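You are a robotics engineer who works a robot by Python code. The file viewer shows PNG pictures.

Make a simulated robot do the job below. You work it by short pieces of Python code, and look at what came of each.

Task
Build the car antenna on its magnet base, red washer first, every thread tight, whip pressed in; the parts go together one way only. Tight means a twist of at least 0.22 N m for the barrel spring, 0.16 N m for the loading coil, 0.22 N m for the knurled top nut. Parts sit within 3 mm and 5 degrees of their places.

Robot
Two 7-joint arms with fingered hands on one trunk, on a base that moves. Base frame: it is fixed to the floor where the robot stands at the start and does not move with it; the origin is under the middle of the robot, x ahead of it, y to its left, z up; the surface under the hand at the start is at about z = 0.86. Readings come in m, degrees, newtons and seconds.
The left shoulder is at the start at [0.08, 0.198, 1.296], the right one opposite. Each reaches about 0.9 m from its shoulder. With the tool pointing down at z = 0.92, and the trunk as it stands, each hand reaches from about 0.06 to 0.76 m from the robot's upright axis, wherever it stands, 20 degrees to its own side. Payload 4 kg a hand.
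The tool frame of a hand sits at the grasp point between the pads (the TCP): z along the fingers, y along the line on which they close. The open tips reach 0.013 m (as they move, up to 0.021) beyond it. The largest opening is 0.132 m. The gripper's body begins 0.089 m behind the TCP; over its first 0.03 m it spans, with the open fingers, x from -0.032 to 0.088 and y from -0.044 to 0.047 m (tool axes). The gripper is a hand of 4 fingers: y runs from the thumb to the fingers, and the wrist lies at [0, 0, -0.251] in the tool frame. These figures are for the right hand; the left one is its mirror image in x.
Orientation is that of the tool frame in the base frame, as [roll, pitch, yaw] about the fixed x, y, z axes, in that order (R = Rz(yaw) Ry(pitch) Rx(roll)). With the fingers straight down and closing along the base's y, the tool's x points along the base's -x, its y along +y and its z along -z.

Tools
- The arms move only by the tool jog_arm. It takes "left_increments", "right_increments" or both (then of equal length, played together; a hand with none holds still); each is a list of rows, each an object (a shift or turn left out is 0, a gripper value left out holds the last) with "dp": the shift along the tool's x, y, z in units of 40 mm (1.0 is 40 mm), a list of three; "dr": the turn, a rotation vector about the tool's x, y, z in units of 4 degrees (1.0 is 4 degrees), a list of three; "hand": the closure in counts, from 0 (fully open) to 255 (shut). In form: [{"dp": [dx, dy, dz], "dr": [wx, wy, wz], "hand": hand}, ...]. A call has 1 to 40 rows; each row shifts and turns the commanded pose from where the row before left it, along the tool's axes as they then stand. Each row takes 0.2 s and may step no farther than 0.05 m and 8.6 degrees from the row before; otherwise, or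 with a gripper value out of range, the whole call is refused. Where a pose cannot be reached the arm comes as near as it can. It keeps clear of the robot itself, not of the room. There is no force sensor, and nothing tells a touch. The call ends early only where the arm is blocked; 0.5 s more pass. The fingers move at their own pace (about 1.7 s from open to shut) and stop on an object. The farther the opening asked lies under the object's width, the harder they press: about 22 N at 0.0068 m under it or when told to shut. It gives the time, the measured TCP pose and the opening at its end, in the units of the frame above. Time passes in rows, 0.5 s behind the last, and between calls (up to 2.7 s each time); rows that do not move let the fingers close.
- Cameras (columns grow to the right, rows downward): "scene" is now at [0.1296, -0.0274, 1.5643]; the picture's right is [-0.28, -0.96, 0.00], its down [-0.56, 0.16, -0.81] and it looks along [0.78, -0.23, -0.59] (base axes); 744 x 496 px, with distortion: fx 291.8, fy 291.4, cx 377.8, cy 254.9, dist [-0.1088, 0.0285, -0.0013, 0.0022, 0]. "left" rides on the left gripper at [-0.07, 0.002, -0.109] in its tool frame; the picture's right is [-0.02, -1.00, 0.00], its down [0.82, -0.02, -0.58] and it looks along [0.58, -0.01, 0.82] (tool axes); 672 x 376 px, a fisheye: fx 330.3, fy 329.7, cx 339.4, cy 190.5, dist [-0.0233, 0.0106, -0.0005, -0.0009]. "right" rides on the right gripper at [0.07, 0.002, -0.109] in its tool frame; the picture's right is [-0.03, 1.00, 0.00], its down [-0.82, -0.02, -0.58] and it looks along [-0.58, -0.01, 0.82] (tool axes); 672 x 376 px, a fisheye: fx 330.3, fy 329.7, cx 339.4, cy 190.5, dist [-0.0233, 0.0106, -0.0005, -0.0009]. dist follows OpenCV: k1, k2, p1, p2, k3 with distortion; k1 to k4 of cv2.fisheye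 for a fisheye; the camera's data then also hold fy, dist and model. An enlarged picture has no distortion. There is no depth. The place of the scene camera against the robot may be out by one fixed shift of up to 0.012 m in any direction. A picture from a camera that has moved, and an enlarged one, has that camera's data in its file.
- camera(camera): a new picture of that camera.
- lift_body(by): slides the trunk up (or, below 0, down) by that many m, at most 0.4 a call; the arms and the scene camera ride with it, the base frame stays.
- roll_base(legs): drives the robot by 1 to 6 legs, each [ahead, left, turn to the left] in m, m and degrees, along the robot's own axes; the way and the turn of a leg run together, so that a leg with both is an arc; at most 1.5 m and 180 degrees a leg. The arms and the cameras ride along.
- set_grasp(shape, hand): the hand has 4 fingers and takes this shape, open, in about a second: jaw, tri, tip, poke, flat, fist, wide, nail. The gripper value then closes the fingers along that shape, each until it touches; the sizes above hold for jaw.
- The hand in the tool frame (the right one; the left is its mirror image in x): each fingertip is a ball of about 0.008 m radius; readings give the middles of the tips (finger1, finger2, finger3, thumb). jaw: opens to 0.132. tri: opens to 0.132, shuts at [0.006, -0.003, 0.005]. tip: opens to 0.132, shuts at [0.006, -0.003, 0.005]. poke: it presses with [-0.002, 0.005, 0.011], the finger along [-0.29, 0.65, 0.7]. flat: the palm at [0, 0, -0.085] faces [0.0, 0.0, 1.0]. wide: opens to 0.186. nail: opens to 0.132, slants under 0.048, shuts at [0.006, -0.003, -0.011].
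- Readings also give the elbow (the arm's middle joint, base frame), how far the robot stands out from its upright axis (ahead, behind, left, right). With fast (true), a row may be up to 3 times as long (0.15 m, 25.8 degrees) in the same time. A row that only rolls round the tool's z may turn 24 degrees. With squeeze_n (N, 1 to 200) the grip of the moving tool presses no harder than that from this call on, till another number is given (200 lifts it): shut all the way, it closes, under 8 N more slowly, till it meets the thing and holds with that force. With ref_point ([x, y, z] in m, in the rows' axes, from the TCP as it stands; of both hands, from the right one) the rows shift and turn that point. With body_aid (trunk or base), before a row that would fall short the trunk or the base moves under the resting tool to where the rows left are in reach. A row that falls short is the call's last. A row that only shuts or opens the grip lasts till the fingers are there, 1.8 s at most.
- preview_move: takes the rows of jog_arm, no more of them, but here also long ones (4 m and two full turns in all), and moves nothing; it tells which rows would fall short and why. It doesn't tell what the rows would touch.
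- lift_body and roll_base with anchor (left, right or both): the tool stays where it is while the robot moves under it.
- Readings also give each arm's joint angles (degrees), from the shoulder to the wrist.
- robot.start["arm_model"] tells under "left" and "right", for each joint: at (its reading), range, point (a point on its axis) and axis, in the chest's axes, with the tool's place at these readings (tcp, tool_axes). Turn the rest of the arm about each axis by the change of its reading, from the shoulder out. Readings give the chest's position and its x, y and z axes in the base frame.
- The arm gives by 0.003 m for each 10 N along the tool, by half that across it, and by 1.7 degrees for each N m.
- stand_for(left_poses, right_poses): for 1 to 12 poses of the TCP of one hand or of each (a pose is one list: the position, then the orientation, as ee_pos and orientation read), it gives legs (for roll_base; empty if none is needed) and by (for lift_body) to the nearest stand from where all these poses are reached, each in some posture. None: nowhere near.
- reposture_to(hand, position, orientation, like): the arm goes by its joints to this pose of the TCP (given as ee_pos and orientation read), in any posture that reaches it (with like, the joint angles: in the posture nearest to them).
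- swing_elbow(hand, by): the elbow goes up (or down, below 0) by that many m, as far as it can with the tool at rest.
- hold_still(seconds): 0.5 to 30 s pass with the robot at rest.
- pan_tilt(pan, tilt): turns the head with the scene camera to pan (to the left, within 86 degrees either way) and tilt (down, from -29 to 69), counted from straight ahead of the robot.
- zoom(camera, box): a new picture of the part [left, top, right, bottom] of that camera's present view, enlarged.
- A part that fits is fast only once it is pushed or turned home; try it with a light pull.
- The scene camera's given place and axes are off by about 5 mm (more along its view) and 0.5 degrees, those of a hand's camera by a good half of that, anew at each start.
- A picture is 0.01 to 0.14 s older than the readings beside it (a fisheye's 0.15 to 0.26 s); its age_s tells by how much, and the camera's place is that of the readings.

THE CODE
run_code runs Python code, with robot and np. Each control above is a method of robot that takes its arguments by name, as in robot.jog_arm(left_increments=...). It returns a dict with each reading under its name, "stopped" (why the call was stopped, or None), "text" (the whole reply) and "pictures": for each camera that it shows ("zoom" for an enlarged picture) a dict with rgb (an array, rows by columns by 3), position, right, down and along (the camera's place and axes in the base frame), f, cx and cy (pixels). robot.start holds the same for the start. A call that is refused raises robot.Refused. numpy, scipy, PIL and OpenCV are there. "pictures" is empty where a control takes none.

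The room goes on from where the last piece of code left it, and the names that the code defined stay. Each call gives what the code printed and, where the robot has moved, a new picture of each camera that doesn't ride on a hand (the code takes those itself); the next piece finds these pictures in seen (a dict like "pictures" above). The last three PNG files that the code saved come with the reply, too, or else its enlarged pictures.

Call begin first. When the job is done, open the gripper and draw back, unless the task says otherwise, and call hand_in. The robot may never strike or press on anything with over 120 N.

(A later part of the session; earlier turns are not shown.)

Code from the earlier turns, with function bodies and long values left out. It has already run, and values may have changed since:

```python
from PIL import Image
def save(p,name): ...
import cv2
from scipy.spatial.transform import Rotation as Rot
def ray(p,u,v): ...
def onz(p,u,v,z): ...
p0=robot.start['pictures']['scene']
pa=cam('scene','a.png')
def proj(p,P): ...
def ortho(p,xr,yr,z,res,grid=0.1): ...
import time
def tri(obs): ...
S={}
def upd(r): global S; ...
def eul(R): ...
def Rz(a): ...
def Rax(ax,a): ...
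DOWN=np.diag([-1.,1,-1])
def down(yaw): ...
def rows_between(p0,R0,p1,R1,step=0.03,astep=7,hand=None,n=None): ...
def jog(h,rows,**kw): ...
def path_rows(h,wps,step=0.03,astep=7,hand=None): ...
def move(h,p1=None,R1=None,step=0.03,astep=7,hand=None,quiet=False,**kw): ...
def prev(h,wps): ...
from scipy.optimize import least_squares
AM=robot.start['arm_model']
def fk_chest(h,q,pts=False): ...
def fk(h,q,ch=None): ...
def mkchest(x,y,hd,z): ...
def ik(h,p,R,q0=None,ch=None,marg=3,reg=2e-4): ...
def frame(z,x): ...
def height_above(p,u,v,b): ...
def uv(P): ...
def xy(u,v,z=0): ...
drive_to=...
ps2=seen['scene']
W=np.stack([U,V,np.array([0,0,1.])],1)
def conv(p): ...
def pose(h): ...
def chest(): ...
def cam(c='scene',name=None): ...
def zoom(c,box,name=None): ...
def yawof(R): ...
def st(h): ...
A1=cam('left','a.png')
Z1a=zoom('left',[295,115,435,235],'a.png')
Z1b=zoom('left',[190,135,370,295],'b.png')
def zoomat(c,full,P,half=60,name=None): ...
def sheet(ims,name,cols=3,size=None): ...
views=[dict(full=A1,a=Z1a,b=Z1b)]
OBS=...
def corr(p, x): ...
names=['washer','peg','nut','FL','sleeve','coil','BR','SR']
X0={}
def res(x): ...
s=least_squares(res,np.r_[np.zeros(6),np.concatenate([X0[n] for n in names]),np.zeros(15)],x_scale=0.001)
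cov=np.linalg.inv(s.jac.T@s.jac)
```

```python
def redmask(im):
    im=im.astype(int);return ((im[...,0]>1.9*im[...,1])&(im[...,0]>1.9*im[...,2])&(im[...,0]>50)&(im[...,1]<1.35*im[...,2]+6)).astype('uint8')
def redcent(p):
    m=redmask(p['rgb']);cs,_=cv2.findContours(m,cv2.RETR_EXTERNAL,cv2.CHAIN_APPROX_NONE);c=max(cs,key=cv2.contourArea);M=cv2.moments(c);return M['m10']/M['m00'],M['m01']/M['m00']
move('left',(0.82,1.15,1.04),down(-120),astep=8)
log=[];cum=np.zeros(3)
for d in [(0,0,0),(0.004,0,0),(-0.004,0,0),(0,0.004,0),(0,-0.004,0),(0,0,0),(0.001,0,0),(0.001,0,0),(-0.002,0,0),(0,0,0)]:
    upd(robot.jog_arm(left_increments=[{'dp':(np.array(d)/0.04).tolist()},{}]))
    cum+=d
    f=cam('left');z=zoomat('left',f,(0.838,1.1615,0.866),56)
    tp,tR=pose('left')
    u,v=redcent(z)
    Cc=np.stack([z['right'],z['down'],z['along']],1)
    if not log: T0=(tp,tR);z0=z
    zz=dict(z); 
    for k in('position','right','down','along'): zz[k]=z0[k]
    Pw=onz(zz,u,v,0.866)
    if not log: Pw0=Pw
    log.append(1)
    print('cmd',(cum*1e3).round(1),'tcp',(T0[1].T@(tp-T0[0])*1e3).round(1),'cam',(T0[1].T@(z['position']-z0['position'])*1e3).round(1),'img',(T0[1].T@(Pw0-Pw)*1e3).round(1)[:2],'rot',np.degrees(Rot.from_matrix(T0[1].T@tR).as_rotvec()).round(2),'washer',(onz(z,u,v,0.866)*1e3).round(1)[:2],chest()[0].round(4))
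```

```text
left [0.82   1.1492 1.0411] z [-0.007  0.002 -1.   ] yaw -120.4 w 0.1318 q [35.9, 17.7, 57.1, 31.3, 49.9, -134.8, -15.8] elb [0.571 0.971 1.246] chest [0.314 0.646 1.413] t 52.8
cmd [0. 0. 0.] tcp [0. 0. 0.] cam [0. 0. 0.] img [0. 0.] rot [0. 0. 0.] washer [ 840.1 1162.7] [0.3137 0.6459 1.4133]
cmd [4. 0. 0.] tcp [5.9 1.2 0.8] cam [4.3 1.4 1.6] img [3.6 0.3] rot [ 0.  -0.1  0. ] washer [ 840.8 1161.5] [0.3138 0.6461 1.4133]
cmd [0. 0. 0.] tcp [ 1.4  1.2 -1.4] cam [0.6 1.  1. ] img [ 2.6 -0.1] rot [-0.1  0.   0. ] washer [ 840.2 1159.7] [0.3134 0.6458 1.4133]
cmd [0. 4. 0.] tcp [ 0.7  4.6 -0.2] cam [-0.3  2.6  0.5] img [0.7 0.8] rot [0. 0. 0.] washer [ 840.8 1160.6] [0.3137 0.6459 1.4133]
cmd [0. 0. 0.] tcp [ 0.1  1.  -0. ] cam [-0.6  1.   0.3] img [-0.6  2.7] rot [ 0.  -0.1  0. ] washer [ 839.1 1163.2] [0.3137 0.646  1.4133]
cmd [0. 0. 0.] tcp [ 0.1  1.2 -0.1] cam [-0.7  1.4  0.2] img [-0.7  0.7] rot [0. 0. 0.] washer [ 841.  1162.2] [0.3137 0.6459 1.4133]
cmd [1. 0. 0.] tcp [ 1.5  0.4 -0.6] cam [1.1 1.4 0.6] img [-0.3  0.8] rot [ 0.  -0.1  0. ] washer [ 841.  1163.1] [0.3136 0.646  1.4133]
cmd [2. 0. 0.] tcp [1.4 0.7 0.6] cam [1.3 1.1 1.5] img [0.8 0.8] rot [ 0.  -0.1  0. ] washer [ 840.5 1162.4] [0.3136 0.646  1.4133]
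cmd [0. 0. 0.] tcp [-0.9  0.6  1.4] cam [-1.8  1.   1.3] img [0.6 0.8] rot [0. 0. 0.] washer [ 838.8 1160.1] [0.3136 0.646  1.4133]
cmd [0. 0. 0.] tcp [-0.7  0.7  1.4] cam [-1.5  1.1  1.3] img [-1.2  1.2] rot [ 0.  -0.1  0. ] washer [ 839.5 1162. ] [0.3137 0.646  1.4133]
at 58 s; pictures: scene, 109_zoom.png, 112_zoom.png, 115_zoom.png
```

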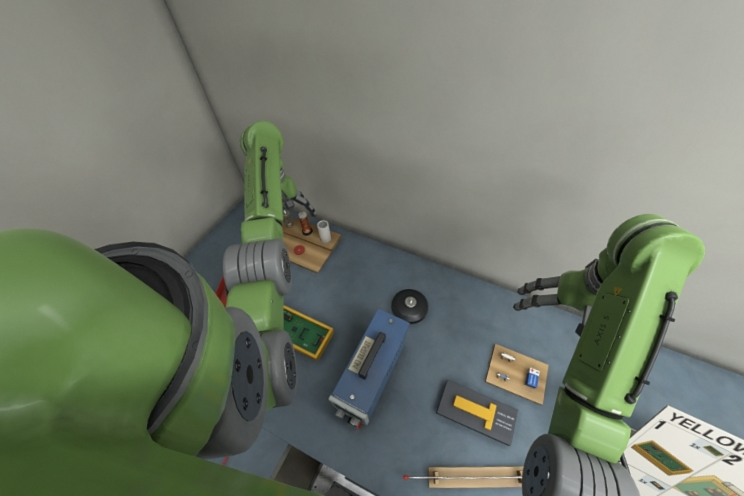

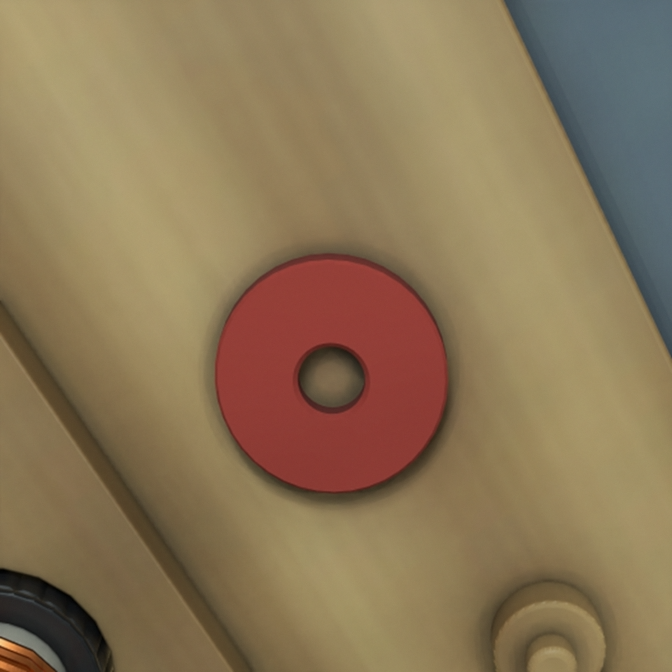

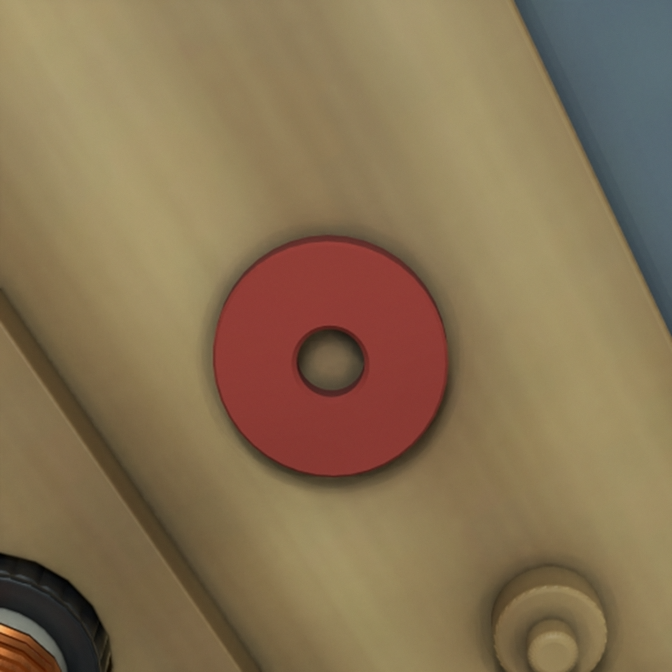

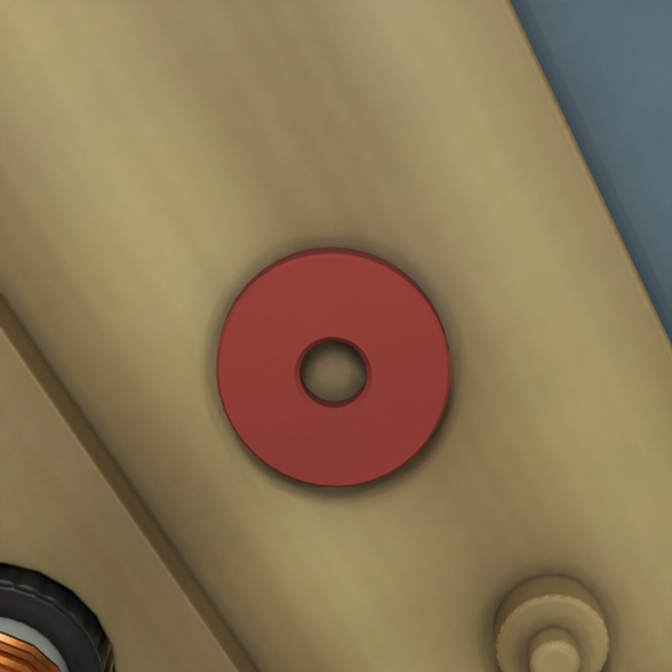

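```python
log=[];cum=np.zeros(3)
for d in [(0,0,0),(0.004,0,0),(-0.004,0,0),(0,0.004,0),(0,-0.004,0),(0,0,0),(0.001,0,0),(0.001,0,0),(-0.002,0,0),(0,0.0005,0),(0,0.0005,0),(0,0,0)]:
    t0=S['time_s']
    upd(robot.jog_arm(left_increments=[{'dp':(np.array(d)/0.04).tolist()}]));t1=S['time_s']
    upd(robot.hold_still(seconds=1.0))
    cum+=d
    f=cam('left');z=zoom('left',[280,60,420,200])
    tp,tR=pose('left')
    u,v=redcent(z)
    if not log: T0=(tp,tR);z0=z
    zz=dict(z); 
    for k in('position','right','down','along'): zz[k]=z0[k]
    Pw=onz(zz,u,v,0.866)
    if not log: Pw0=Pw
    log.append(1)
    print(round(t1-t0,1),'cmd',(cum*1e3).round(1),'tcp',(T0[1].T@(tp-T0[0])*1e3).round(1),'cam',(T0[1].T@(z['position']-z0['position'])*1e3).round(1),'img',(T0[1].T@(Pw0-Pw)*1e3).round(2)[:2],'rot',np.degrees(Rot.from_matrix(T0[1].T@tR).as_rotvec()).round(2),'washer',(onz(z,u,v,0.866)*1e3).round(1)[:2],'fk',(T0[1].T@(fk('left',S['left_joint angles'])[0]-T0[0])*1e3).round(1))
sheet([z],'a.png',size=200)
```

```text
0.3 cmd [0. 0. 0.] tcp [0. 0. 0.] cam [0. 0. 0.] img [0. 0.] rot [0. 0. 0.] washer [ 839.5 1161.9] fk [-0.7 -1.  -1.3]
0.6 cmd [4. 0. 0.] tcp [ 6.3  0.8 -0.6] cam [ 5.6 -0.  -0.8] img [4.69 0.05] rot [0. 0. 0.] washer [ 839.9 1162.8] fk [ 2.8 -0.1 -1.8]
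0.5 cmd [0. 0. 0.] tcp [-0.  -0.5 -1.3] cam [ 1.4 -0.1 -1.3] img [ 0.79 -0.79] rot [0. 0. 0.] washer [ 841.  1161.5] fk [-0.3 -1.7 -2. ]
0.5 cmd [0. 4. 0.] tcp [ 0.6  3.9 -1. ] cam [ 0.7  2.4 -1. ] img [0.29 3.2 ] rot [0. 0. 0.] washer [ 838.7 1162.4] fk [-0.5  2.4 -2.1]
0.5 cmd [0. 0. 0.] tcp [ 2.5 -1.1 -0.7] cam [ 1.5 -0.9  0.8] img [ 1.03 -0.62] rot [0. 0. 0.] washer [ 839.1 1162.5] fk [ 0.3 -1.3 -2.1]
0.3 cmd [0. 0. 0.] tcp [ 2.4 -1.  -0.7] cam [ 1.5 -0.9  0.8] img [ 1.05 -0.6 ] rot [0. 0. 0.] washer [ 839.1 1162.5] fk [ 0.3 -1.3 -2. ]
0.4 cmd [1. 0. 0.] tcp [ 2.4 -1.6 -0.5] cam [ 1.8 -0.9  1.6] img [ 0.89 -1.27] rot [0. 0. 0.] washer [ 840.3 1161.9] fk [ 0.1 -1.4 -2. ]
0.5 cmd [2. 0. 0.] tcp [ 3.4  1.3 -0.3] cam [ 4.4 -1.6  0.5] img [ 2.35 -0.72] rot [0. 0. 0.] washer [ 839.6 1164. ] fk [ 1.2 -1.1 -1.3]
0.7 cmd [0. 0. 0.] tcp [ 3.  -0.1 -1.4] cam [ 2.5  0.  -0.5] img [ 1.87 -1.15] rot [0. 0. 0.] washer [ 840.8 1161.6] fk [ 0.6 -1.1 -2.4]
0.2 cmd [0.  0.5 0. ] tcp [ 3.  -0.1 -1.4] cam [ 2.5  0.  -0.4] img [ 1.86 -1.16] rot [0. 0. 0.] washer [ 840.8 1161.6] fk [ 0.6 -1.1 -2.4]
0.5 cmd [0. 1. 0.] tcp [ 2.3 -0.6 -1.5] cam [ 1.9  0.2 -0.3] img [ 1.11 -0.98] rot [0. 0. 0.] washer [ 840.8 1161.7] fk [-0.4 -1.9 -1.4]
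0.3 cmd [0. 1. 0.] tcp [ 2.3 -0.6 -1.5] cam [ 1.9  0.2 -0.3] img [ 1.1  -0.98] rot [0. 0. 0.] washer [ 840.9 1161.7] fk [-0.4 -1.9 -1.4]
at 75 s; pictures: scene, a.png
```

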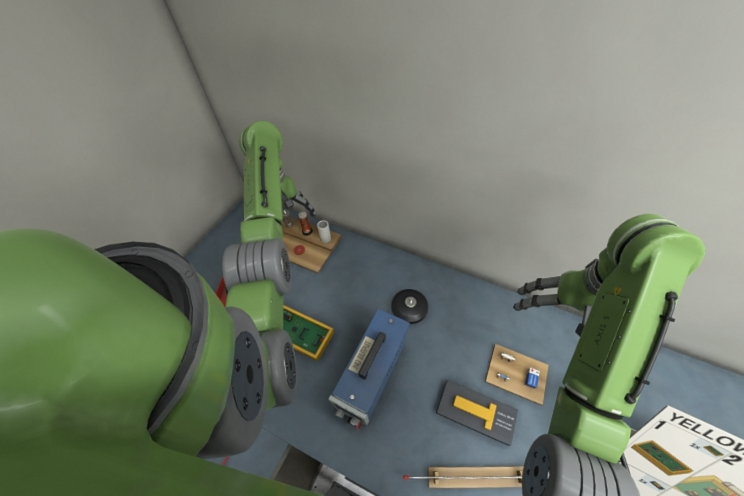

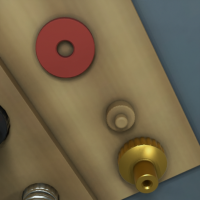

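```python
LOG=[]
def upd(r):
    S.update({k:v for k,v in r.items() if k not in('pictures',)})
    if r.get('stopped'): print('STOPPED:',r['stopped'])
    if 'left_ee_pos' in r: LOG.append({k:v for k,v in r.items() if k not in('pictures','text')})
    return r
def grip(h,c,**kw):
    return upd(robot.jog_arm(**{h+'_increments':[{'hand':int(c)}]},**kw))
def rest(s=0.6): return upd(robot.hold_still(seconds=s))
ims=[];TIPS={}
for sh in ['tri','tip','nail','jaw']:
    upd(robot.set_grasp(shape=sh,hand='left'))
    for c in [0,120,170,200,225,255]:
        grip('left',c); rest(0.5)
        print(sh,c,S['left_width'],(np.array(S['left_fingertips'])*1e3).round(0).tolist())
        TIPS[sh,c]=(S['left_width'],np.array(S['left_fingertips']))
        if c in(200,255): ims.append(cam('left'))
    grip('left',0)
sheet(ims,'a.png',2)
```

```text
tri 0 0.1318 [[-18.0, 74.0, 5.0], [18.0, 74.0, 5.0], [19.0, -74.0, 5.0], [-19.0, -75.0, 5.0]]
tri 120 0.0706 [[-18.0, 43.0, 5.0], [18.0, 43.0, 5.0], [19.0, -43.0, 6.0], [-18.0, -43.0, 6.0]]
tri 170 0.0439 [[-18.0, 30.0, 5.0], [18.0, 30.0, 6.0], [18.0, -30.0, 5.0], [-18.0, -30.0, 5.0]]
tri 200 0.0278 [[-18.0, 22.0, 6.0], [18.0, 22.0, 5.0], [18.0, -22.0, 5.0], [-19.0, -22.0, 5.0]]
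tri 225 0.0164 [[-18.0, 16.0, 5.0], [18.0, 16.0, 5.0], [18.0, -16.0, 5.0], [-18.0, -16.0, 5.0]]
tri 255 0.0 [[-18.0, 7.0, 5.0], [18.0, 5.0, 4.0], [17.0, -5.0, 3.0], [-17.0, -2.0, 4.0]]
tip 0 0.131 [[-18.0, 74.0, 5.0], [18.0, 74.0, 5.0], [19.0, -74.0, 5.0], [-18.0, -74.0, 5.0]]
tip 120 0.0698 [[-18.0, 42.0, 5.0], [18.0, 42.0, 5.0], [18.0, -42.0, 4.0], [-18.0, -43.0, 4.0]]
tip 170 0.0443 [[-18.0, 30.0, 4.0], [18.0, 30.0, 4.0], [17.0, -30.0, 5.0], [-19.0, -30.0, 4.0]]
tip 200 0.0288 [[-18.0, 23.0, 5.0], [18.0, 22.0, 5.0], [18.0, -22.0, 5.0], [-18.0, -22.0, 4.0]]
tip 225 0.0161 [[-18.0, 16.0, 5.0], [18.0, 16.0, 6.0], [18.0, -16.0, 6.0], [-17.0, -16.0, 5.0]]
tip 255 0.0002 [[-18.0, 5.0, 5.0], [18.0, 3.0, 6.0], [18.0, -6.0, 4.0], [-18.0, -4.0, 4.0]]
nail 0 0.1308 [[-19.0, 74.0, 5.0], [18.0, 74.0, 5.0], [18.0, -74.0, 4.0], [-18.0, -74.0, 5.0]]
nail 120 0.0693 [[-19.0, 42.0, 3.0], [18.0, 43.0, 2.0], [18.0, -43.0, 5.0], [-18.0, -44.0, 4.0]]
nail 170 0.0432 [[-18.0, 30.0, -11.0], [18.0, 29.0, -11.0], [18.0, -29.0, -11.0], [-18.0, -30.0, -11.0]]
nail 200 0.0289 [[-18.0, 23.0, -11.0], [18.0, 22.0, -10.0], [18.0, -23.0, -11.0], [-18.0, -23.0, -11.0]]
nail 225 0.0152 [[-18.0, 15.0, -11.0], [18.0, 16.0, -11.0], [18.0, -15.0, -11.0], [-18.0, -16.0, -11.0]]
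nail 255 0.0 [[-19.0, 5.0, -12.0], [18.0, 4.0, -12.0], [19.0, -4.0, -12.0], [-18.0, -6.0, -13.0]]
jaw 0 0.1313 [[-17.0, 74.0, 5.0], [18.0, 73.0, 5.0], [18.0, -75.0, 5.0], [-18.0, -74.0, 4.0]]
jaw 120 0.0701 [[-18.0, 44.0, 5.0], [18.0, 43.0, 5.0], [18.0, -43.0, 5.0], [-18.0, -43.0, 6.0]]
jaw 170 0.0436 [[-18.0, 30.0, 5.0], [18.0, 30.0, 5.0], [18.0, -30.0, 5.0], [-18.0, -29.0, 5.0]]
jaw 200 0.0276 [[-18.0, 23.0, 5.0], [18.0, 22.0, 6.0], [18.0, -22.0, 5.0], [-19.0, -22.0, 6.0]]
jaw 225 0.0161 [[-18.0, 15.0, 5.0], [18.0, 14.0, 5.0], [18.0, -16.0, 5.0], [-18.0, -16.0, 5.0]]
jaw 255 0.0 [[-18.0, 6.0, 6.0], [19.0, 5.0, 4.0], [17.0, -5.0, 4.0], [-18.0, -3.0, 4.0]]
at 125 s; pictures: scene, a.png
```

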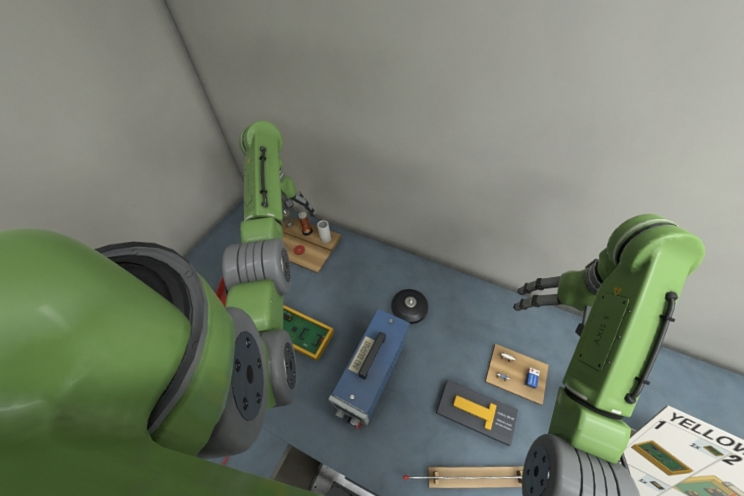

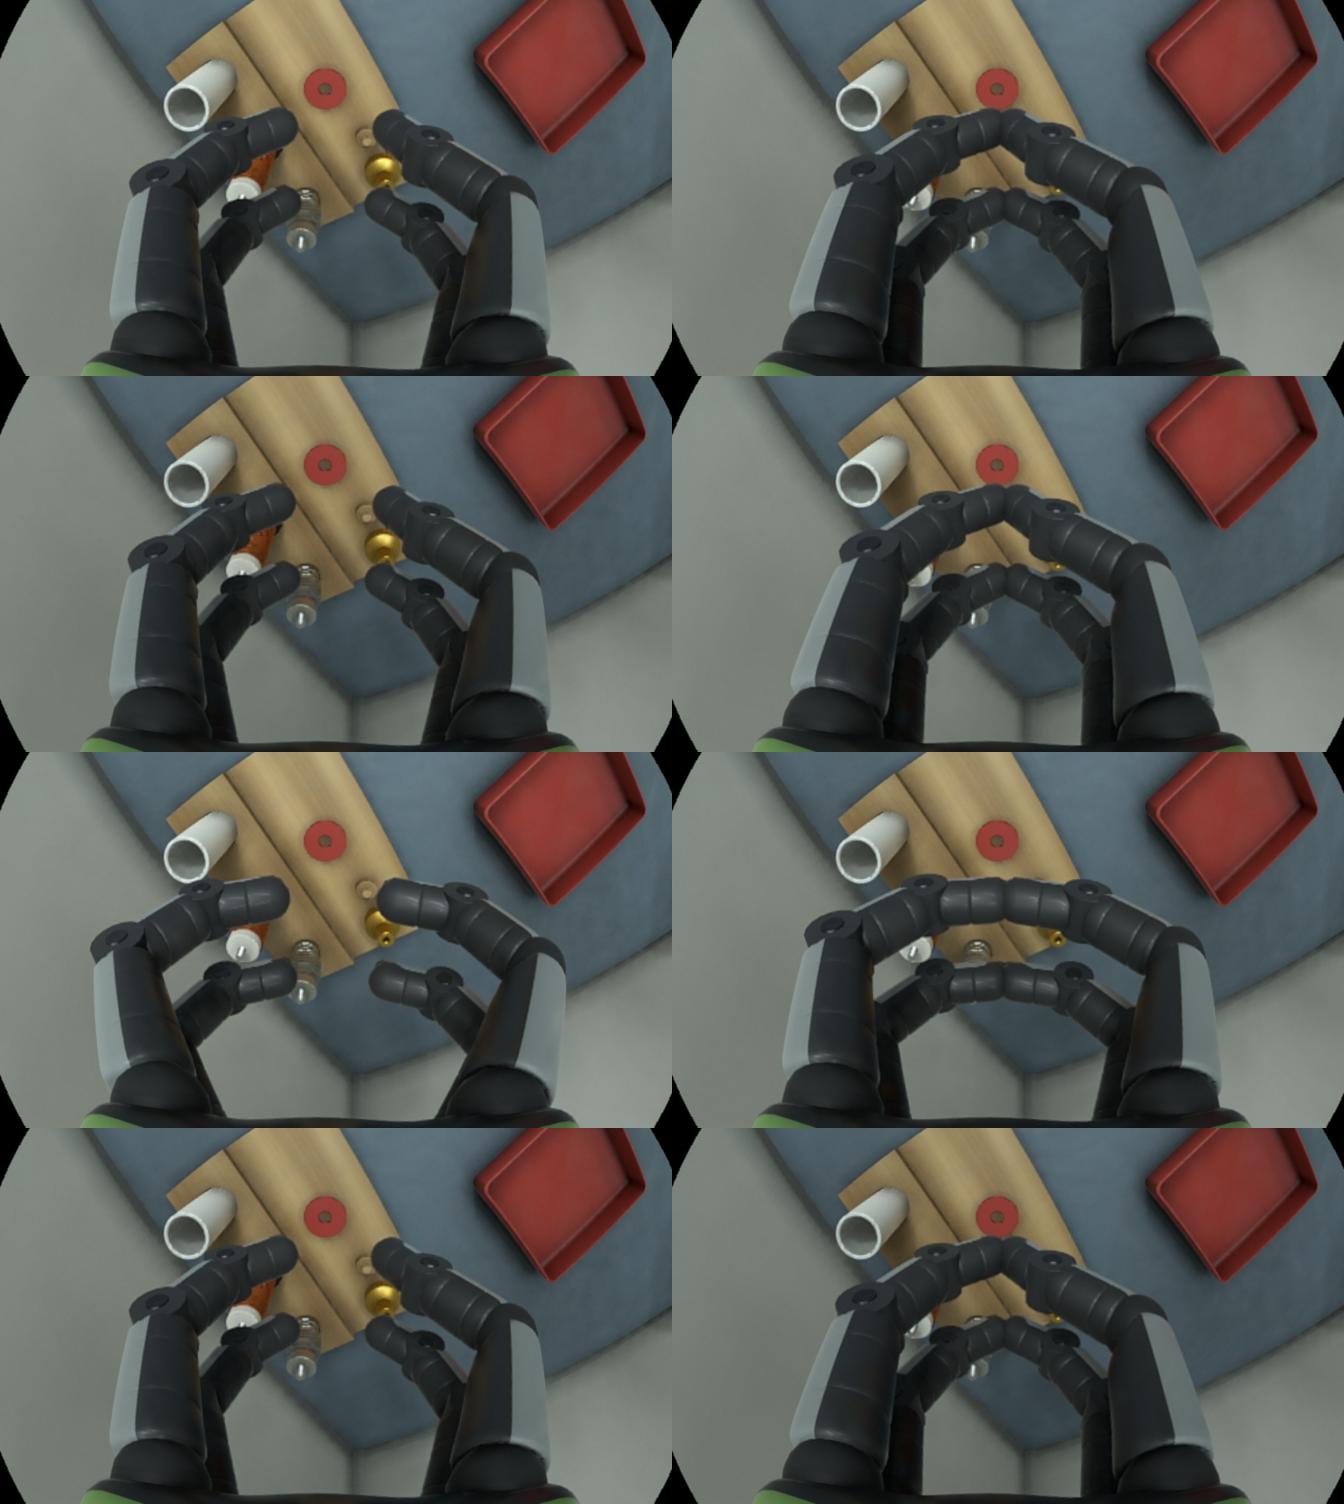

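```python
def shot(h,targets,half=60):
    rest(0.8); f=cam(h); f['tool']=pose(h); f['q']=list(S[h+'_joint angles']); f['ch']=chest()
    out=dict(full=f)
    for k,P in targets.items():
        hf=half
        if len(P)==4: hf=P[3]
        out[k]=zoomat(h,f,P[:3],hf)
    return out
TG=dict(washer=(0.838,1.1615,0.866,56),nut=(0.830,1.25,0.885,56),spring=(0.914,1.25,0.915,70),coil=(0.914,1.177,0.92,85),sleeve=(0.915,1.10,0.91,80))
v2=[]
for P,R in [((0.80,1.18,0.96),Rax((0,1,0),-35)@down(-180)),((0.83,1.10,0.99),Rax((1,0,0),0)@Rax((0,1,0),-10)@down(-180))]:
    r=prev('left',[(P,R)])
    if 'every row' not in r['text']: continue
    if not v2:
        move('left',(0.78,1.17,1.02),down(-180),astep=8)
        move('left',P,R,astep=6); v2.append(shot('left',TG))
sheet([v2[0][k] for k in ['full','nut','washer']],'a.png',3)
sheet([v2[0][k] for k in ['spring','coil','sleeve']],'b.png',3)
```

```text
every row is in reach
left fingertips at the last pose, as now bent (base frame): [[1.301, 0.389, 0.945], [1.325, 0.371, 0.965], [1.415, 0.488, 0.965], [1.391, 0.507, 0.945]]
left [0.7815 1.1686 1.0202] z [ 0.007 -0.009 -1.   ] yaw 180.0 w 0.1318 q [40.7, 13.1, 51.0, 44.6, 54.2, -139.5, -76.5] elb [0.545 0.975 1.21 ] chest [0.313 0.646 1.413] t 126.9
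left [0.7981 1.1812 0.9581] z [ 0.574  0.006 -0.819] yaw 180.0 w 0.1318 q [52.6, -2.2, 37.6, 67.9, 56.6, -96.9, -111.7] elb [0.462 0.938 1.134] chest [0.312 0.645 1.414] t 128.6
every row is in reach
left fingertips at the last pose, as now bent (base frame): [[1.272, 0.312, 0.983], [1.3, 0.29, 0.988], [1.391, 0.407, 0.988], [1.363, 0.429, 0.983]]
at 129 s; pictures: scene
```

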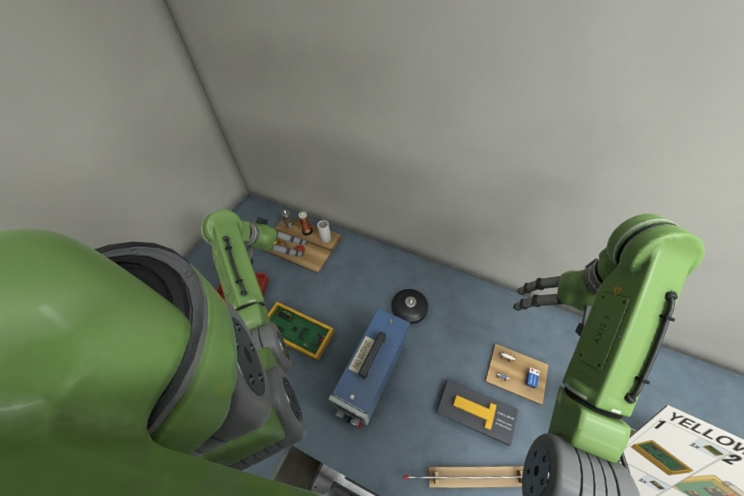

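```python
import os
print(os.getcwd(),[(f,time.time()-os.path.getmtime(f)) for f in os.listdir('.') if f in('a.png','b.png','c.png')],len(v2))
sheet([v2[0][k] for k in ['full','nut','washer']],'d.png',3)
sheet([v2[0][k] for k in ['spring','coil','sleeve']],'e.png',3)
```

```text
/workdir/runs/start0 [('a.png', 12.255653858184814), ('c.png', 297.755747795105), ('b.png', 10.891746759414673)] 1
at 129 s; pictures: none, as the robot has not moved
```

View /workdir/runs/start0/d.png

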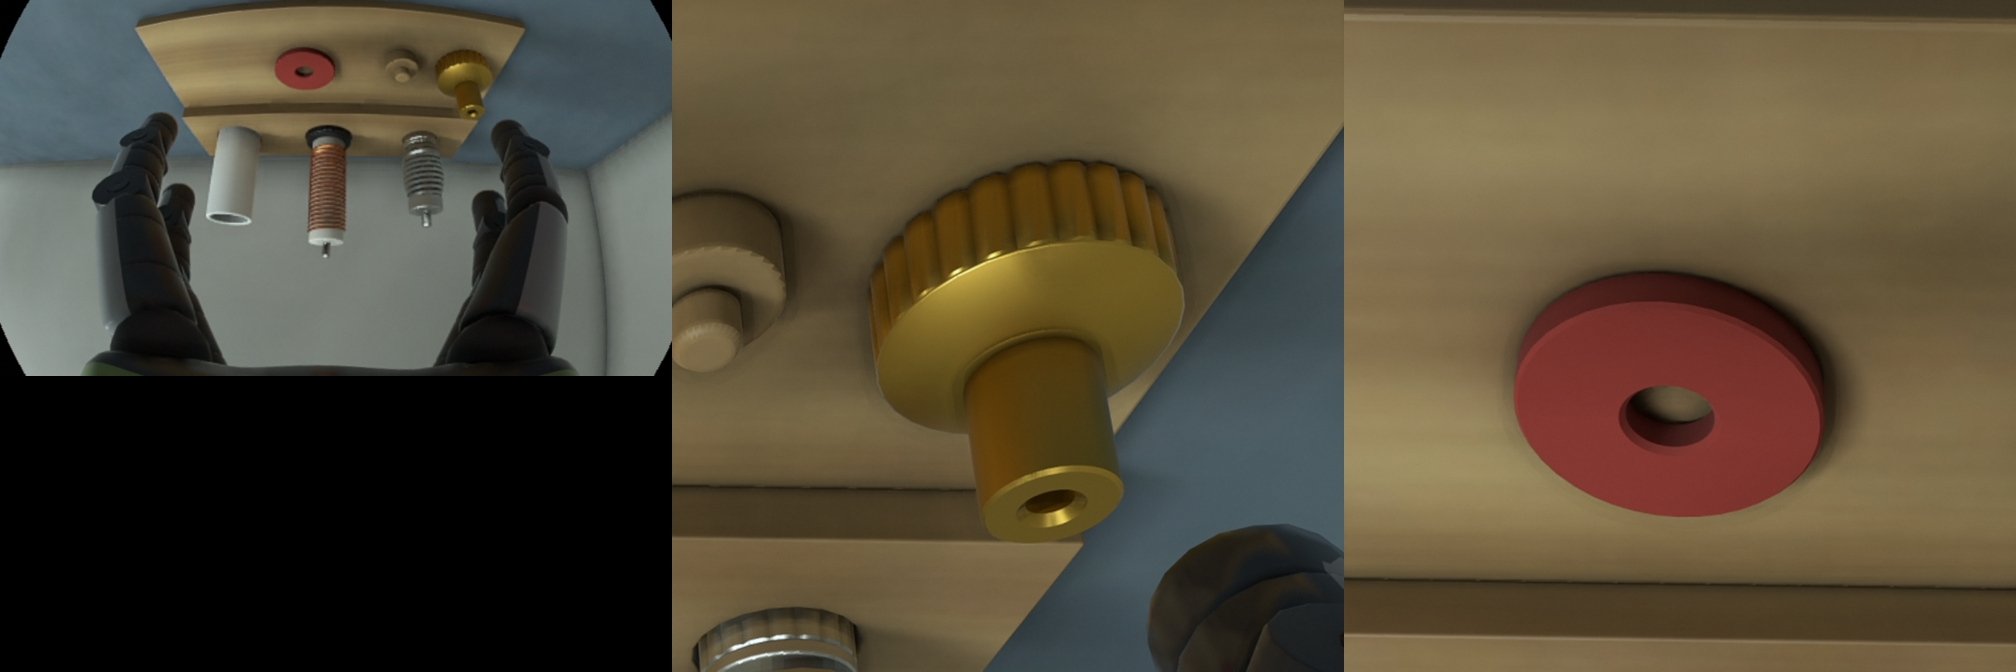

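View /workdir/runs/start0/e.png

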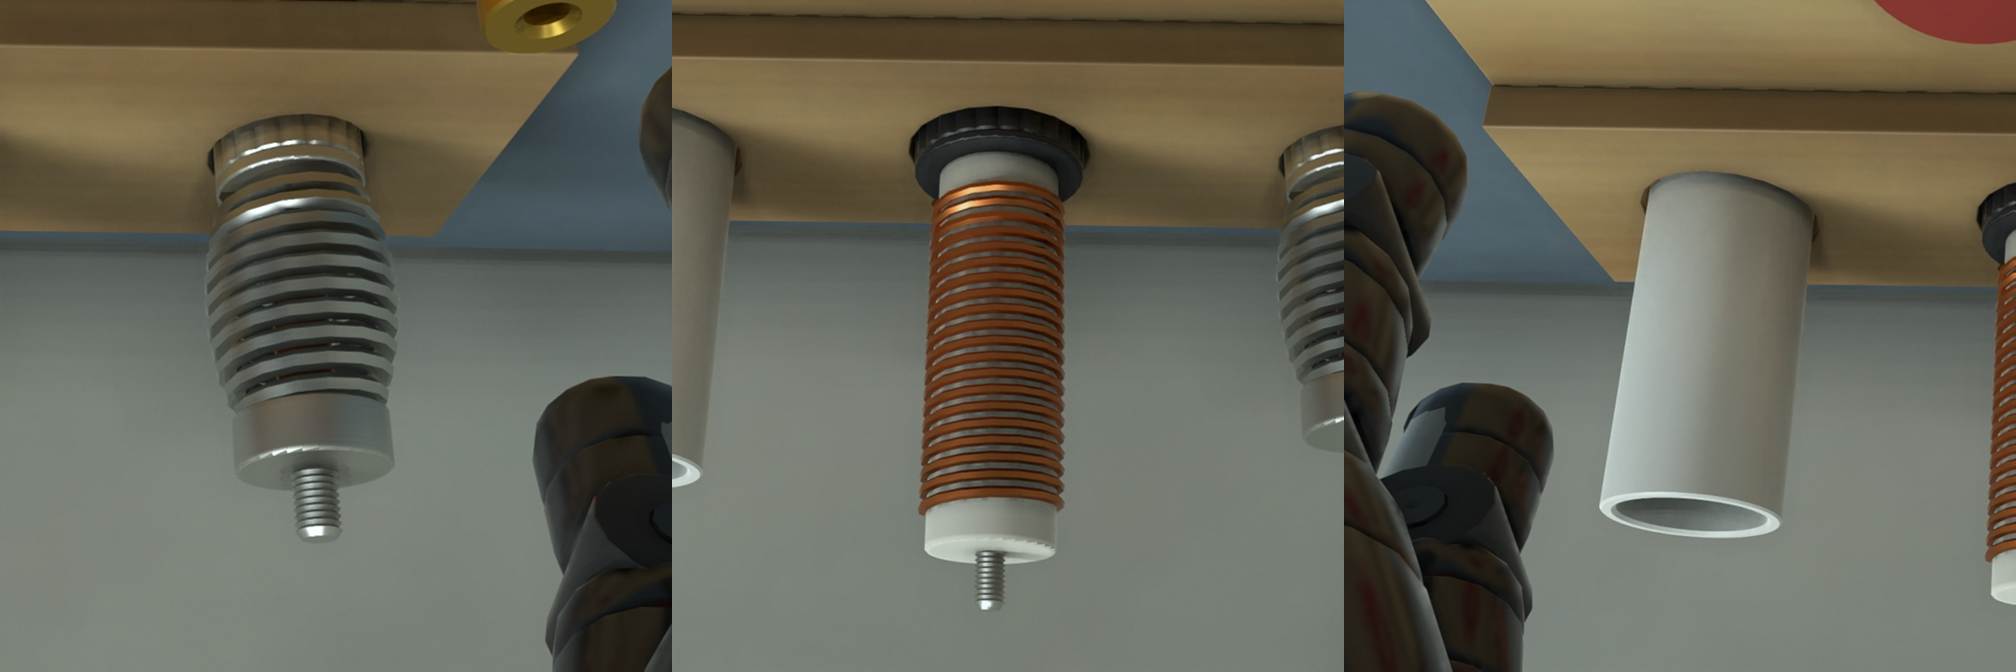

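```python
views=views[:5]+[v2[0]]
OBS=OBS[:10]+[(5,'washer',dict(washer=(323,416))),(5,'nut',dict(nut=(380,505),peg=(33,346))),(5,'coil',dict(coil=(318.5,549))),(5,'sleeve',dict(sleeve=(347,514),SR=(140,126),BR=(270,281)))]
NV=len(views)
def res(x):
    r=[]
    for i,k,d in OBS:
        p=corr(views[i][k],x[:6]); 
        p=dict(p); p['position']=p['position']+x[6+3*len(names)+3*i:9+3*len(names)+3*i]
        for n,px in d.items():
            j=names.index(n); r+=list((proj(p,x[6+3*j:9+3*j])[0]-px)/1.5)
    return np.r_[r,x[:3]/0.003,x[3:6]/0.005,x[6+3*len(names):]/0.0008]
s=least_squares(res,np.r_[np.zeros(6),np.concatenate([X0[n] for n in names]),np.zeros(3*NV)],x_scale=0.001)
print('cal',s.x[:3].round(4),np.degrees(s.x[3:6]).round(2),'rms',np.sqrt(np.mean(s.fun**2)))
cov=np.linalg.inv(s.jac.T@s.jac);print(np.sqrt(np.diag(cov))[:12].round(4))
PT={}
for j,n in enumerate(names): PT[n]=s.x[6+3*j:9+3*j];print(n,PT[n].round(4))
print(s.x[-3*NV:].reshape(NV,3).round(4))
CAL={'left':s.x[:6].copy(),'right':np.zeros(6)}
def cv_(i,k):
    p=corr(views[i][k],CAL['left']);p['position']=p['position']+s.x[-3*NV:].reshape(NV,3)[i];return p
def axdist(p,u,v,c):
    # distance of pixel ray from vertical axis through c, and height of closest approach
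    o,d=ray(p,u,v); t=((np.array(c[:2])-o[:2])@d[:2])/(d[:2]@d[:2]); P=o+t*d
    return round(1e3*float(np.linalg.norm(P[:2]-c[:2])),1),round(float(P[2]),4)
PT['spring'],e=tri([(cv_(0,'b'),(554,521)),(cv_(5,'spring'),(315,469))]);print('spring',PT['spring'],e)
for n,k,pts in [('spring','spring',[(235,470),(394,462),(206,300),(398,300),(214,175),(365,165),(297,520),(340,518),(319,535),(233,420),(388,412)]),
 ('coil','coil',[(252,548),(385,548),(249,480),(392,480),(243,170),(413,170),(305,590),(332,590),(318,606),(268,185),(386,185)]),
 ('sleeve','sleeve',[(256,508),(438,520),(270,510),(424,518),(303,210),(468,220)]),
 ('nut','nut',[(203,350),(512,295),(199,275),(503,225),(308,515),(451,490),(294,380),(434,360),(346,510),(415,502),(355,503),(403,500)]),
 ('washer','washer',[(170,395),(479,420),(275,415),(370,418),(284,405),(368,408)])]:
    print(n,[axdist(cv_(5,k),*px,PT[n]) for px in pts])
```

```text
cal [ 0.0042  0.0008 -0.0004] [ 0.27 -0.32 -0.1 ] rms 0.6479749594098043
[0.0007 0.0012 0.0017 0.002  0.0024 0.0031 0.0005 0.0004 0.0023 0.0005
 0.0007 0.0022]
washer [0.8377 1.1613 0.8719]
peg [0.8276 1.2203 0.8825]
nut [0.8299 1.2614 0.9029]
FL [0.7883 1.2871 0.8705]
sleeve [0.9134 1.1015 0.9469]
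coil [0.9125 1.1765 0.9627]
BR [0.9482 1.062  0.8774]
SR [0.8787 1.0621 0.8779]
[[-0.0001  0.0013  0.0001]
 [ 0.      0.0005 -0.    ]
 [-0.0006 -0.0005 -0.0007]
 [ 0.0008 -0.0005  0.0009]
 [-0.0001 -0.0006  0.0001]
 [ 0.     -0.0003 -0.0003]]
spring [0.91349305 1.25166717 0.93806727] [0.0003, 0.0003]
spring [(13.4, 0.9378), (13.4, 0.9381), (16.7, 0.9051), (16.8, 0.9085), (13.8, 0.8794), (13.7, 0.8809), (3.5, 0.9472), (3.7, 0.9472), (0.0, 0.95), (13.2, 0.9285), (13.2, 0.929)]
coil [(12.4, 0.9628), (12.8, 0.9623), (13.6, 0.9496), (14.1, 0.949), (17.9, 0.8828), (18.1, 0.8816), (2.2, 0.9704), (2.9, 0.9703), (0.3, 0.9733), (12.5, 0.8858), (12.4, 0.8849)]
sleeve [(17.3, 0.948), (18.2, 0.9469), (14.7, 0.948), (15.3, 0.9466), (17.7, 0.8803), (17.6, 0.8755)]
nut [(17.8, 0.8749), (17.8, 0.8798), (17.2, 0.8628), (18.4, 0.8695), (8.0, 0.9021), (7.8, 0.9033), (7.5, 0.8822), (8.4, 0.8848), (3.7, 0.9025), (3.8, 0.9036), (2.6, 0.9018), (2.6, 0.9029)]
washer [(18.5, 0.8733), (19.0, 0.8719), (5.9, 0.8729), (5.6, 0.8717), (4.9, 0.8712), (5.3, 0.8702)]
at 129 s; pictures: none, as the robot has not moved
```

```python
move('left',(0.77,1.17,1.06),down(-150),astep=6)
TB=dict(base=(0.80,0.75,0.88,85))
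vr=[]
for P,R in [((0.80,0.66,1.03),down(90)),((0.80,0.66,0.96),Rax((1,0,0),35)@down(90))]:
    r=prev('right',[(P,R)])
    if 'every row' not in r['text']: break
    move('right',P,R,astep=7); vr.append(shot('right',TB))
sheet([v[k] for v in vr for k in ['full','base']],'a.png',2)
```

```text
left [0.7713 1.17   1.06  ] z [ 0.001 -0.002 -1.   ] yaw -149.9 w 0.1318 q [41.4, 10.8, 62.2, 38.9, 58.7, -146.0, -42.3] elb [0.545 0.976 1.232] chest [0.314 0.646 1.412] t 131.9
every row is in reach
right fingertips at the last pose, as now bent (base frame): [[0.967, 0.062, 1.025], [0.989, 0.091, 1.025], [1.106, 0.001, 1.026], [1.084, -0.028, 1.026]]
right [0.7983 0.6598 1.0312] z [-0.    -0.002 -1.   ] yaw 90.0 w 0.1318 q [-27.8, -3.8, 73.5, 38.9, 126.4, 139.4, -26.1] elb [0.528 0.519 1.22 ] chest [0.314 0.648 1.412] t 135.5
right hand would fall short: row 4 (row 4: joint 5 at its end (1 is at the shoulder); short by 0.008 m and 4.0 degrees; another posture of the arm reaches the last pose; with body_aid the robot looks for a place from which the rows are in reach)
right fingertips at the last pose, as now bent (base frame): [[0.972, 0.066, 0.945], [0.99, 0.09, 0.965], [1.107, 0.0, 0.966], [1.089, -0.024, 0.945]]
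at 136 s; pictures: scene, a.png
```

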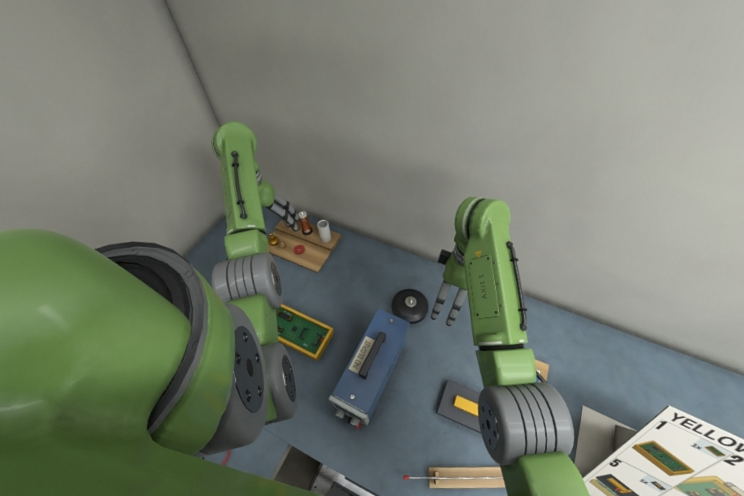

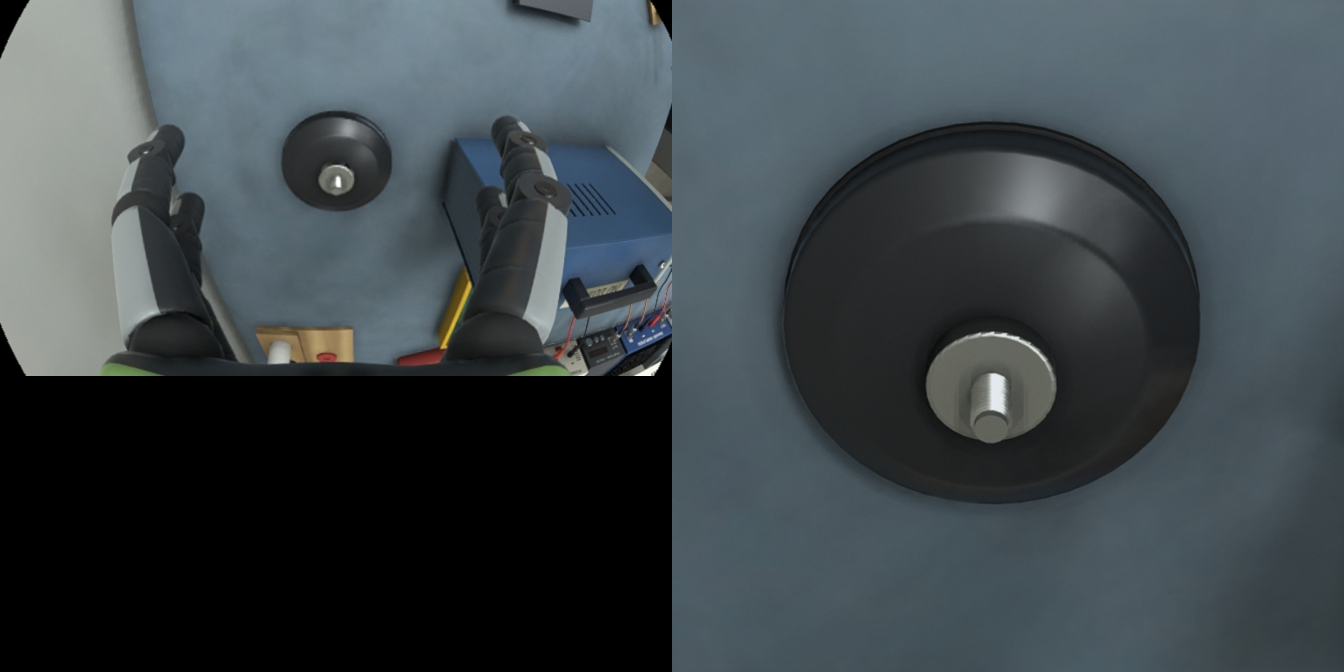

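```python
def tilt(hd,t,roll=0):
    # tool z leans by t from straight down toward heading hd; roll 0: right camera underneath
    return Rz(hd)@Rax((0,1,0),-t)@DOWN@Rz(roll)
rng=np.random.default_rng(0)
def iks(h,p,R,ch=None,n=14):
    sol=[];rg=np.array(AM[h]['range'])
    for i in range(n):
        q0=np.array(S[h+'_joint angles'],float)
        q0[4:]=rng.uniform(rg[4:,0],rg[4:,1])
        q,e1,e2=ik(h,np.array(p,float),R,q0,ch)
        if e1<0.002 and e2<0.5 and not any(np.abs(q[4:]-s_[4:]).max()<25 for s_ in sol): sol.append(q)
    return [q.round(0) for q in sol]
B=np.array([0.80,0.75,0.0])
for hd in (50,70,90):
    for t in (45,55):
        d=Rz(hd)@np.array([1,0,0]);P=B-0.09*d+np.array([0,0,0.93])
        print(hd,t,iks('right',P,tilt(hd,t)))
# sign position
ps=conv(seen['scene'])
print(tri([(conv(ps2),(727,229)),(conv(pa),(358,279))]))
print(tri([(ps,(669,406)),(conv(p0),(404,267))]))
```

```text
50 45 [array([ -22.,  -44.,   54.,   82.,   42.,  -63., -109.]), array([ -22.,  -62.,   92.,   48., -161.,   47.,   32.])]
50 55 [array([ -19.,  -45.,   50.,   82.,   52.,  -50., -127.]), array([ -19.,  -48.,   54.,   78., -153.,   49.,   26.])]
70 45 [array([  -9.,  -42.,   84.,   41., -158.,   76.,   -6.]), array([  -9.,  -21.,   36.,   83.,   67.,  -91., -127.])]
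70 55 [array([  -5.,  -37.,   66.,   54.,   77.,  -78., -150.]), array([  -5.,  -43.,   83.,   35., -143.,   73.,  -19.])]
90 45 [array([  -5.,  -13.,   59.,   41.,   77., -102., -147.]), array([  -5.,  -15.,   82.,   10., -161.,   92.,  -34.])]
90 55 [array([  -1.,  -12.,   68.,   21.,   86.,  -98., -161.]), array([  -1.,  -12.,   70.,   17., -153.,   97.,  -42.])]
(array([ 0.64653633, -0.18073967,  1.11020762]), [0.0005, 0.0005])
(array([0.6882341 , 0.21358772, 1.09497298]), [0.005, 0.005])
at 136 s; pictures: none, as the robot has not moved
```

```python
def repost(h,p,R,like):
    r=upd(robot.reposture_to(hand=h,position=(W@np.array(p,float)).tolist(),orientation=eul(W@R).tolist(),like=[float(x) for x in like])); st(h); return r
move('right',(0.80,0.58,1.12),down(60))
move('left',(0.77,1.10,1.11),down(-150))
drive_to(0.03,0.62,None)
P=np.array((0.52,0.56,1.15));R=tilt(70,45)
sol=iks('right',P,R);print(sol)
```

```text
right [0.7993 0.5794 1.1185] z [-0.003  0.002 -1.   ] yaw 60.2 w 0.1318 q [-18.0, -10.4, 94.5, 32.7, 110.7, 159.0, -22.2] elb [0.523 0.49  1.263] chest [0.313 0.646 1.413] t 137.8
left [0.7706 1.099  1.1097] z [ 0.005  0.003 -1.   ] yaw -149.8 w 0.1318 q [34.7, -2.8, 84.7, 33.4, 64.9, -153.6, -29.4] elb [0.527 0.937 1.267] chest [0.313 0.646 1.422] t 138.9
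robot 0.4049 0.4651 -38.1 [0.035 0.615]
[array([  4.,  23., -12., 131., 161., 157., -19.]), array([   4.,  -33.,   86.,   67.,   88., -125., -104.])]
at 141 s; pictures: scene
```

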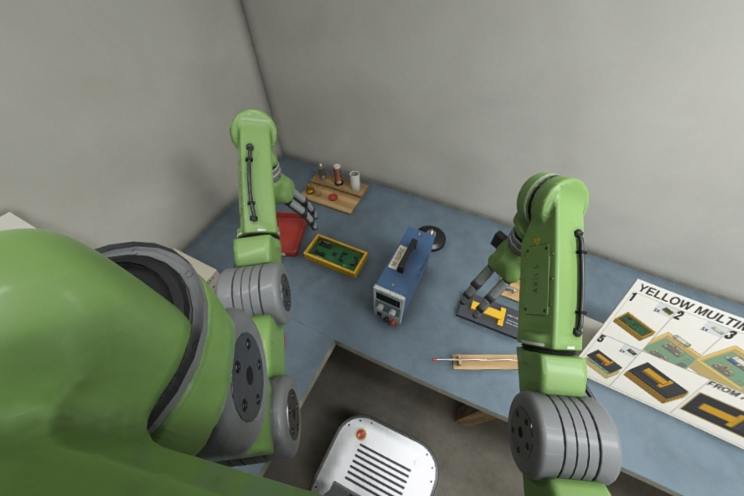

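```python
P=np.array((0.55,0.55,1.20));R=tilt(60,45)
sol=iks('right',P,R);print(sol)
like=[q for q in sol if q[5]<0][0]
repost('right',P,R,like)
```

```text
[array([  3.,   5.,  34., 107., 161., 151.,  -7.]), array([   3.,  -30.,   92.,   64.,   83., -123.,  -95.])]
right [0.5521 0.549  1.2   ] z [ 0.353  0.617 -0.703] yaw 60.1 w 0.1318 q [3.6, -28.9, 89.3, 67.3, 84.8, -125.5, -92.3] elb [0.197 0.409 1.219] chest [0.039 0.617 1.418] t 147.6
at 148 s; pictures: scene
```

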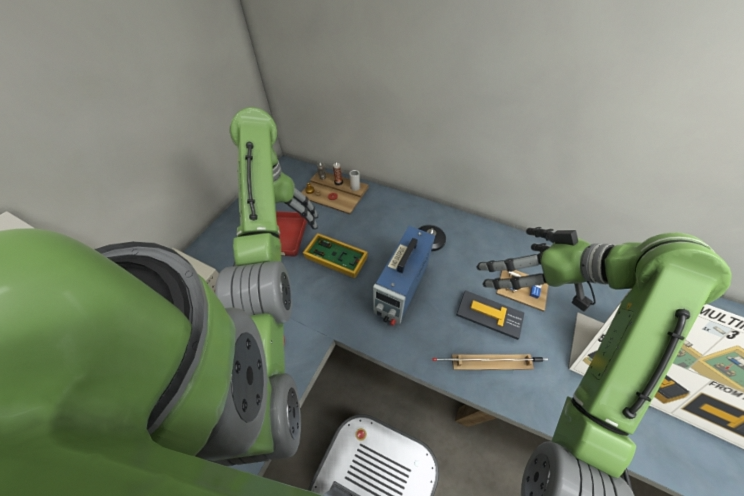

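```python
move('right',(0.52,0.55,1.15),tilt(70,45))
drive_to(0.31,0.65,None); st('right'); st('left')
d=Rz(75)@np.array([1,0,0])
wps=[((0.79,0.60,1.05),tilt(75,45)),(B-0.11*d+np.array([0,0,0.94]),tilt(75,48))]
r=prev('right',wps)
if 'every row' in r['text']:
    jog('right',path_rows('right',wps,0.025,6)); st('right')
    vr.append(shot('right',dict(base=(0.80,0.75,0.89,90),stud=(0.80,0.75,0.90,56))))
    sheet([vr[-1][k] for k in ['base','stud','full']],'a.png',2)
```

```text
right [0.5186 0.5509 1.1495] z [ 0.242  0.66  -0.711] yaw 70.1 w 0.1318 q [5.2, -32.7, 85.3, 69.4, 90.9, -129.4, -101.1] elb [0.178 0.411 1.197] chest [0.038 0.617 1.414] t 148.5
robot 0.6387 0.3266 -38.2 [0.305 0.649]
right [0.7888 0.5833 1.1507] z [ 0.244  0.658 -0.712] yaw 69.7 w 0.1318 q [5.2, -32.6, 85.3, 69.3, 90.9, -129.4, -101.1] elb [0.449 0.444 1.201] chest [0.309 0.653 1.413] t 151.3
left [0.7672 1.1031 1.11  ] z [ 0.002 -0.003 -1.   ] yaw -150.3 w 0.1318 q [34.7, -2.2, 86.3, 31.4, 66.1, -154.8, -28.3] elb [0.523 0.938 1.262] chest [0.309 0.653 1.413] t 151.3
every row is in reach
right fingertips at the last pose, as now bent (base frame): [[0.952, 0.091, 0.923], [0.971, 0.105, 0.949], [1.061, -0.013, 0.95], [1.041, -0.027, 0.923]]
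right [0.7681 0.6446 0.9416] z [ 0.194  0.719 -0.668] yaw 75.0 w 0.1318 q [-2.7, -26.5, 52.2, 67.6, 75.2, -95.3, -137.4] elb [0.413 0.455 1.126] chest [0.306 0.651 1.413] t 153.8
at 155 s; pictures: scene, a.png
```

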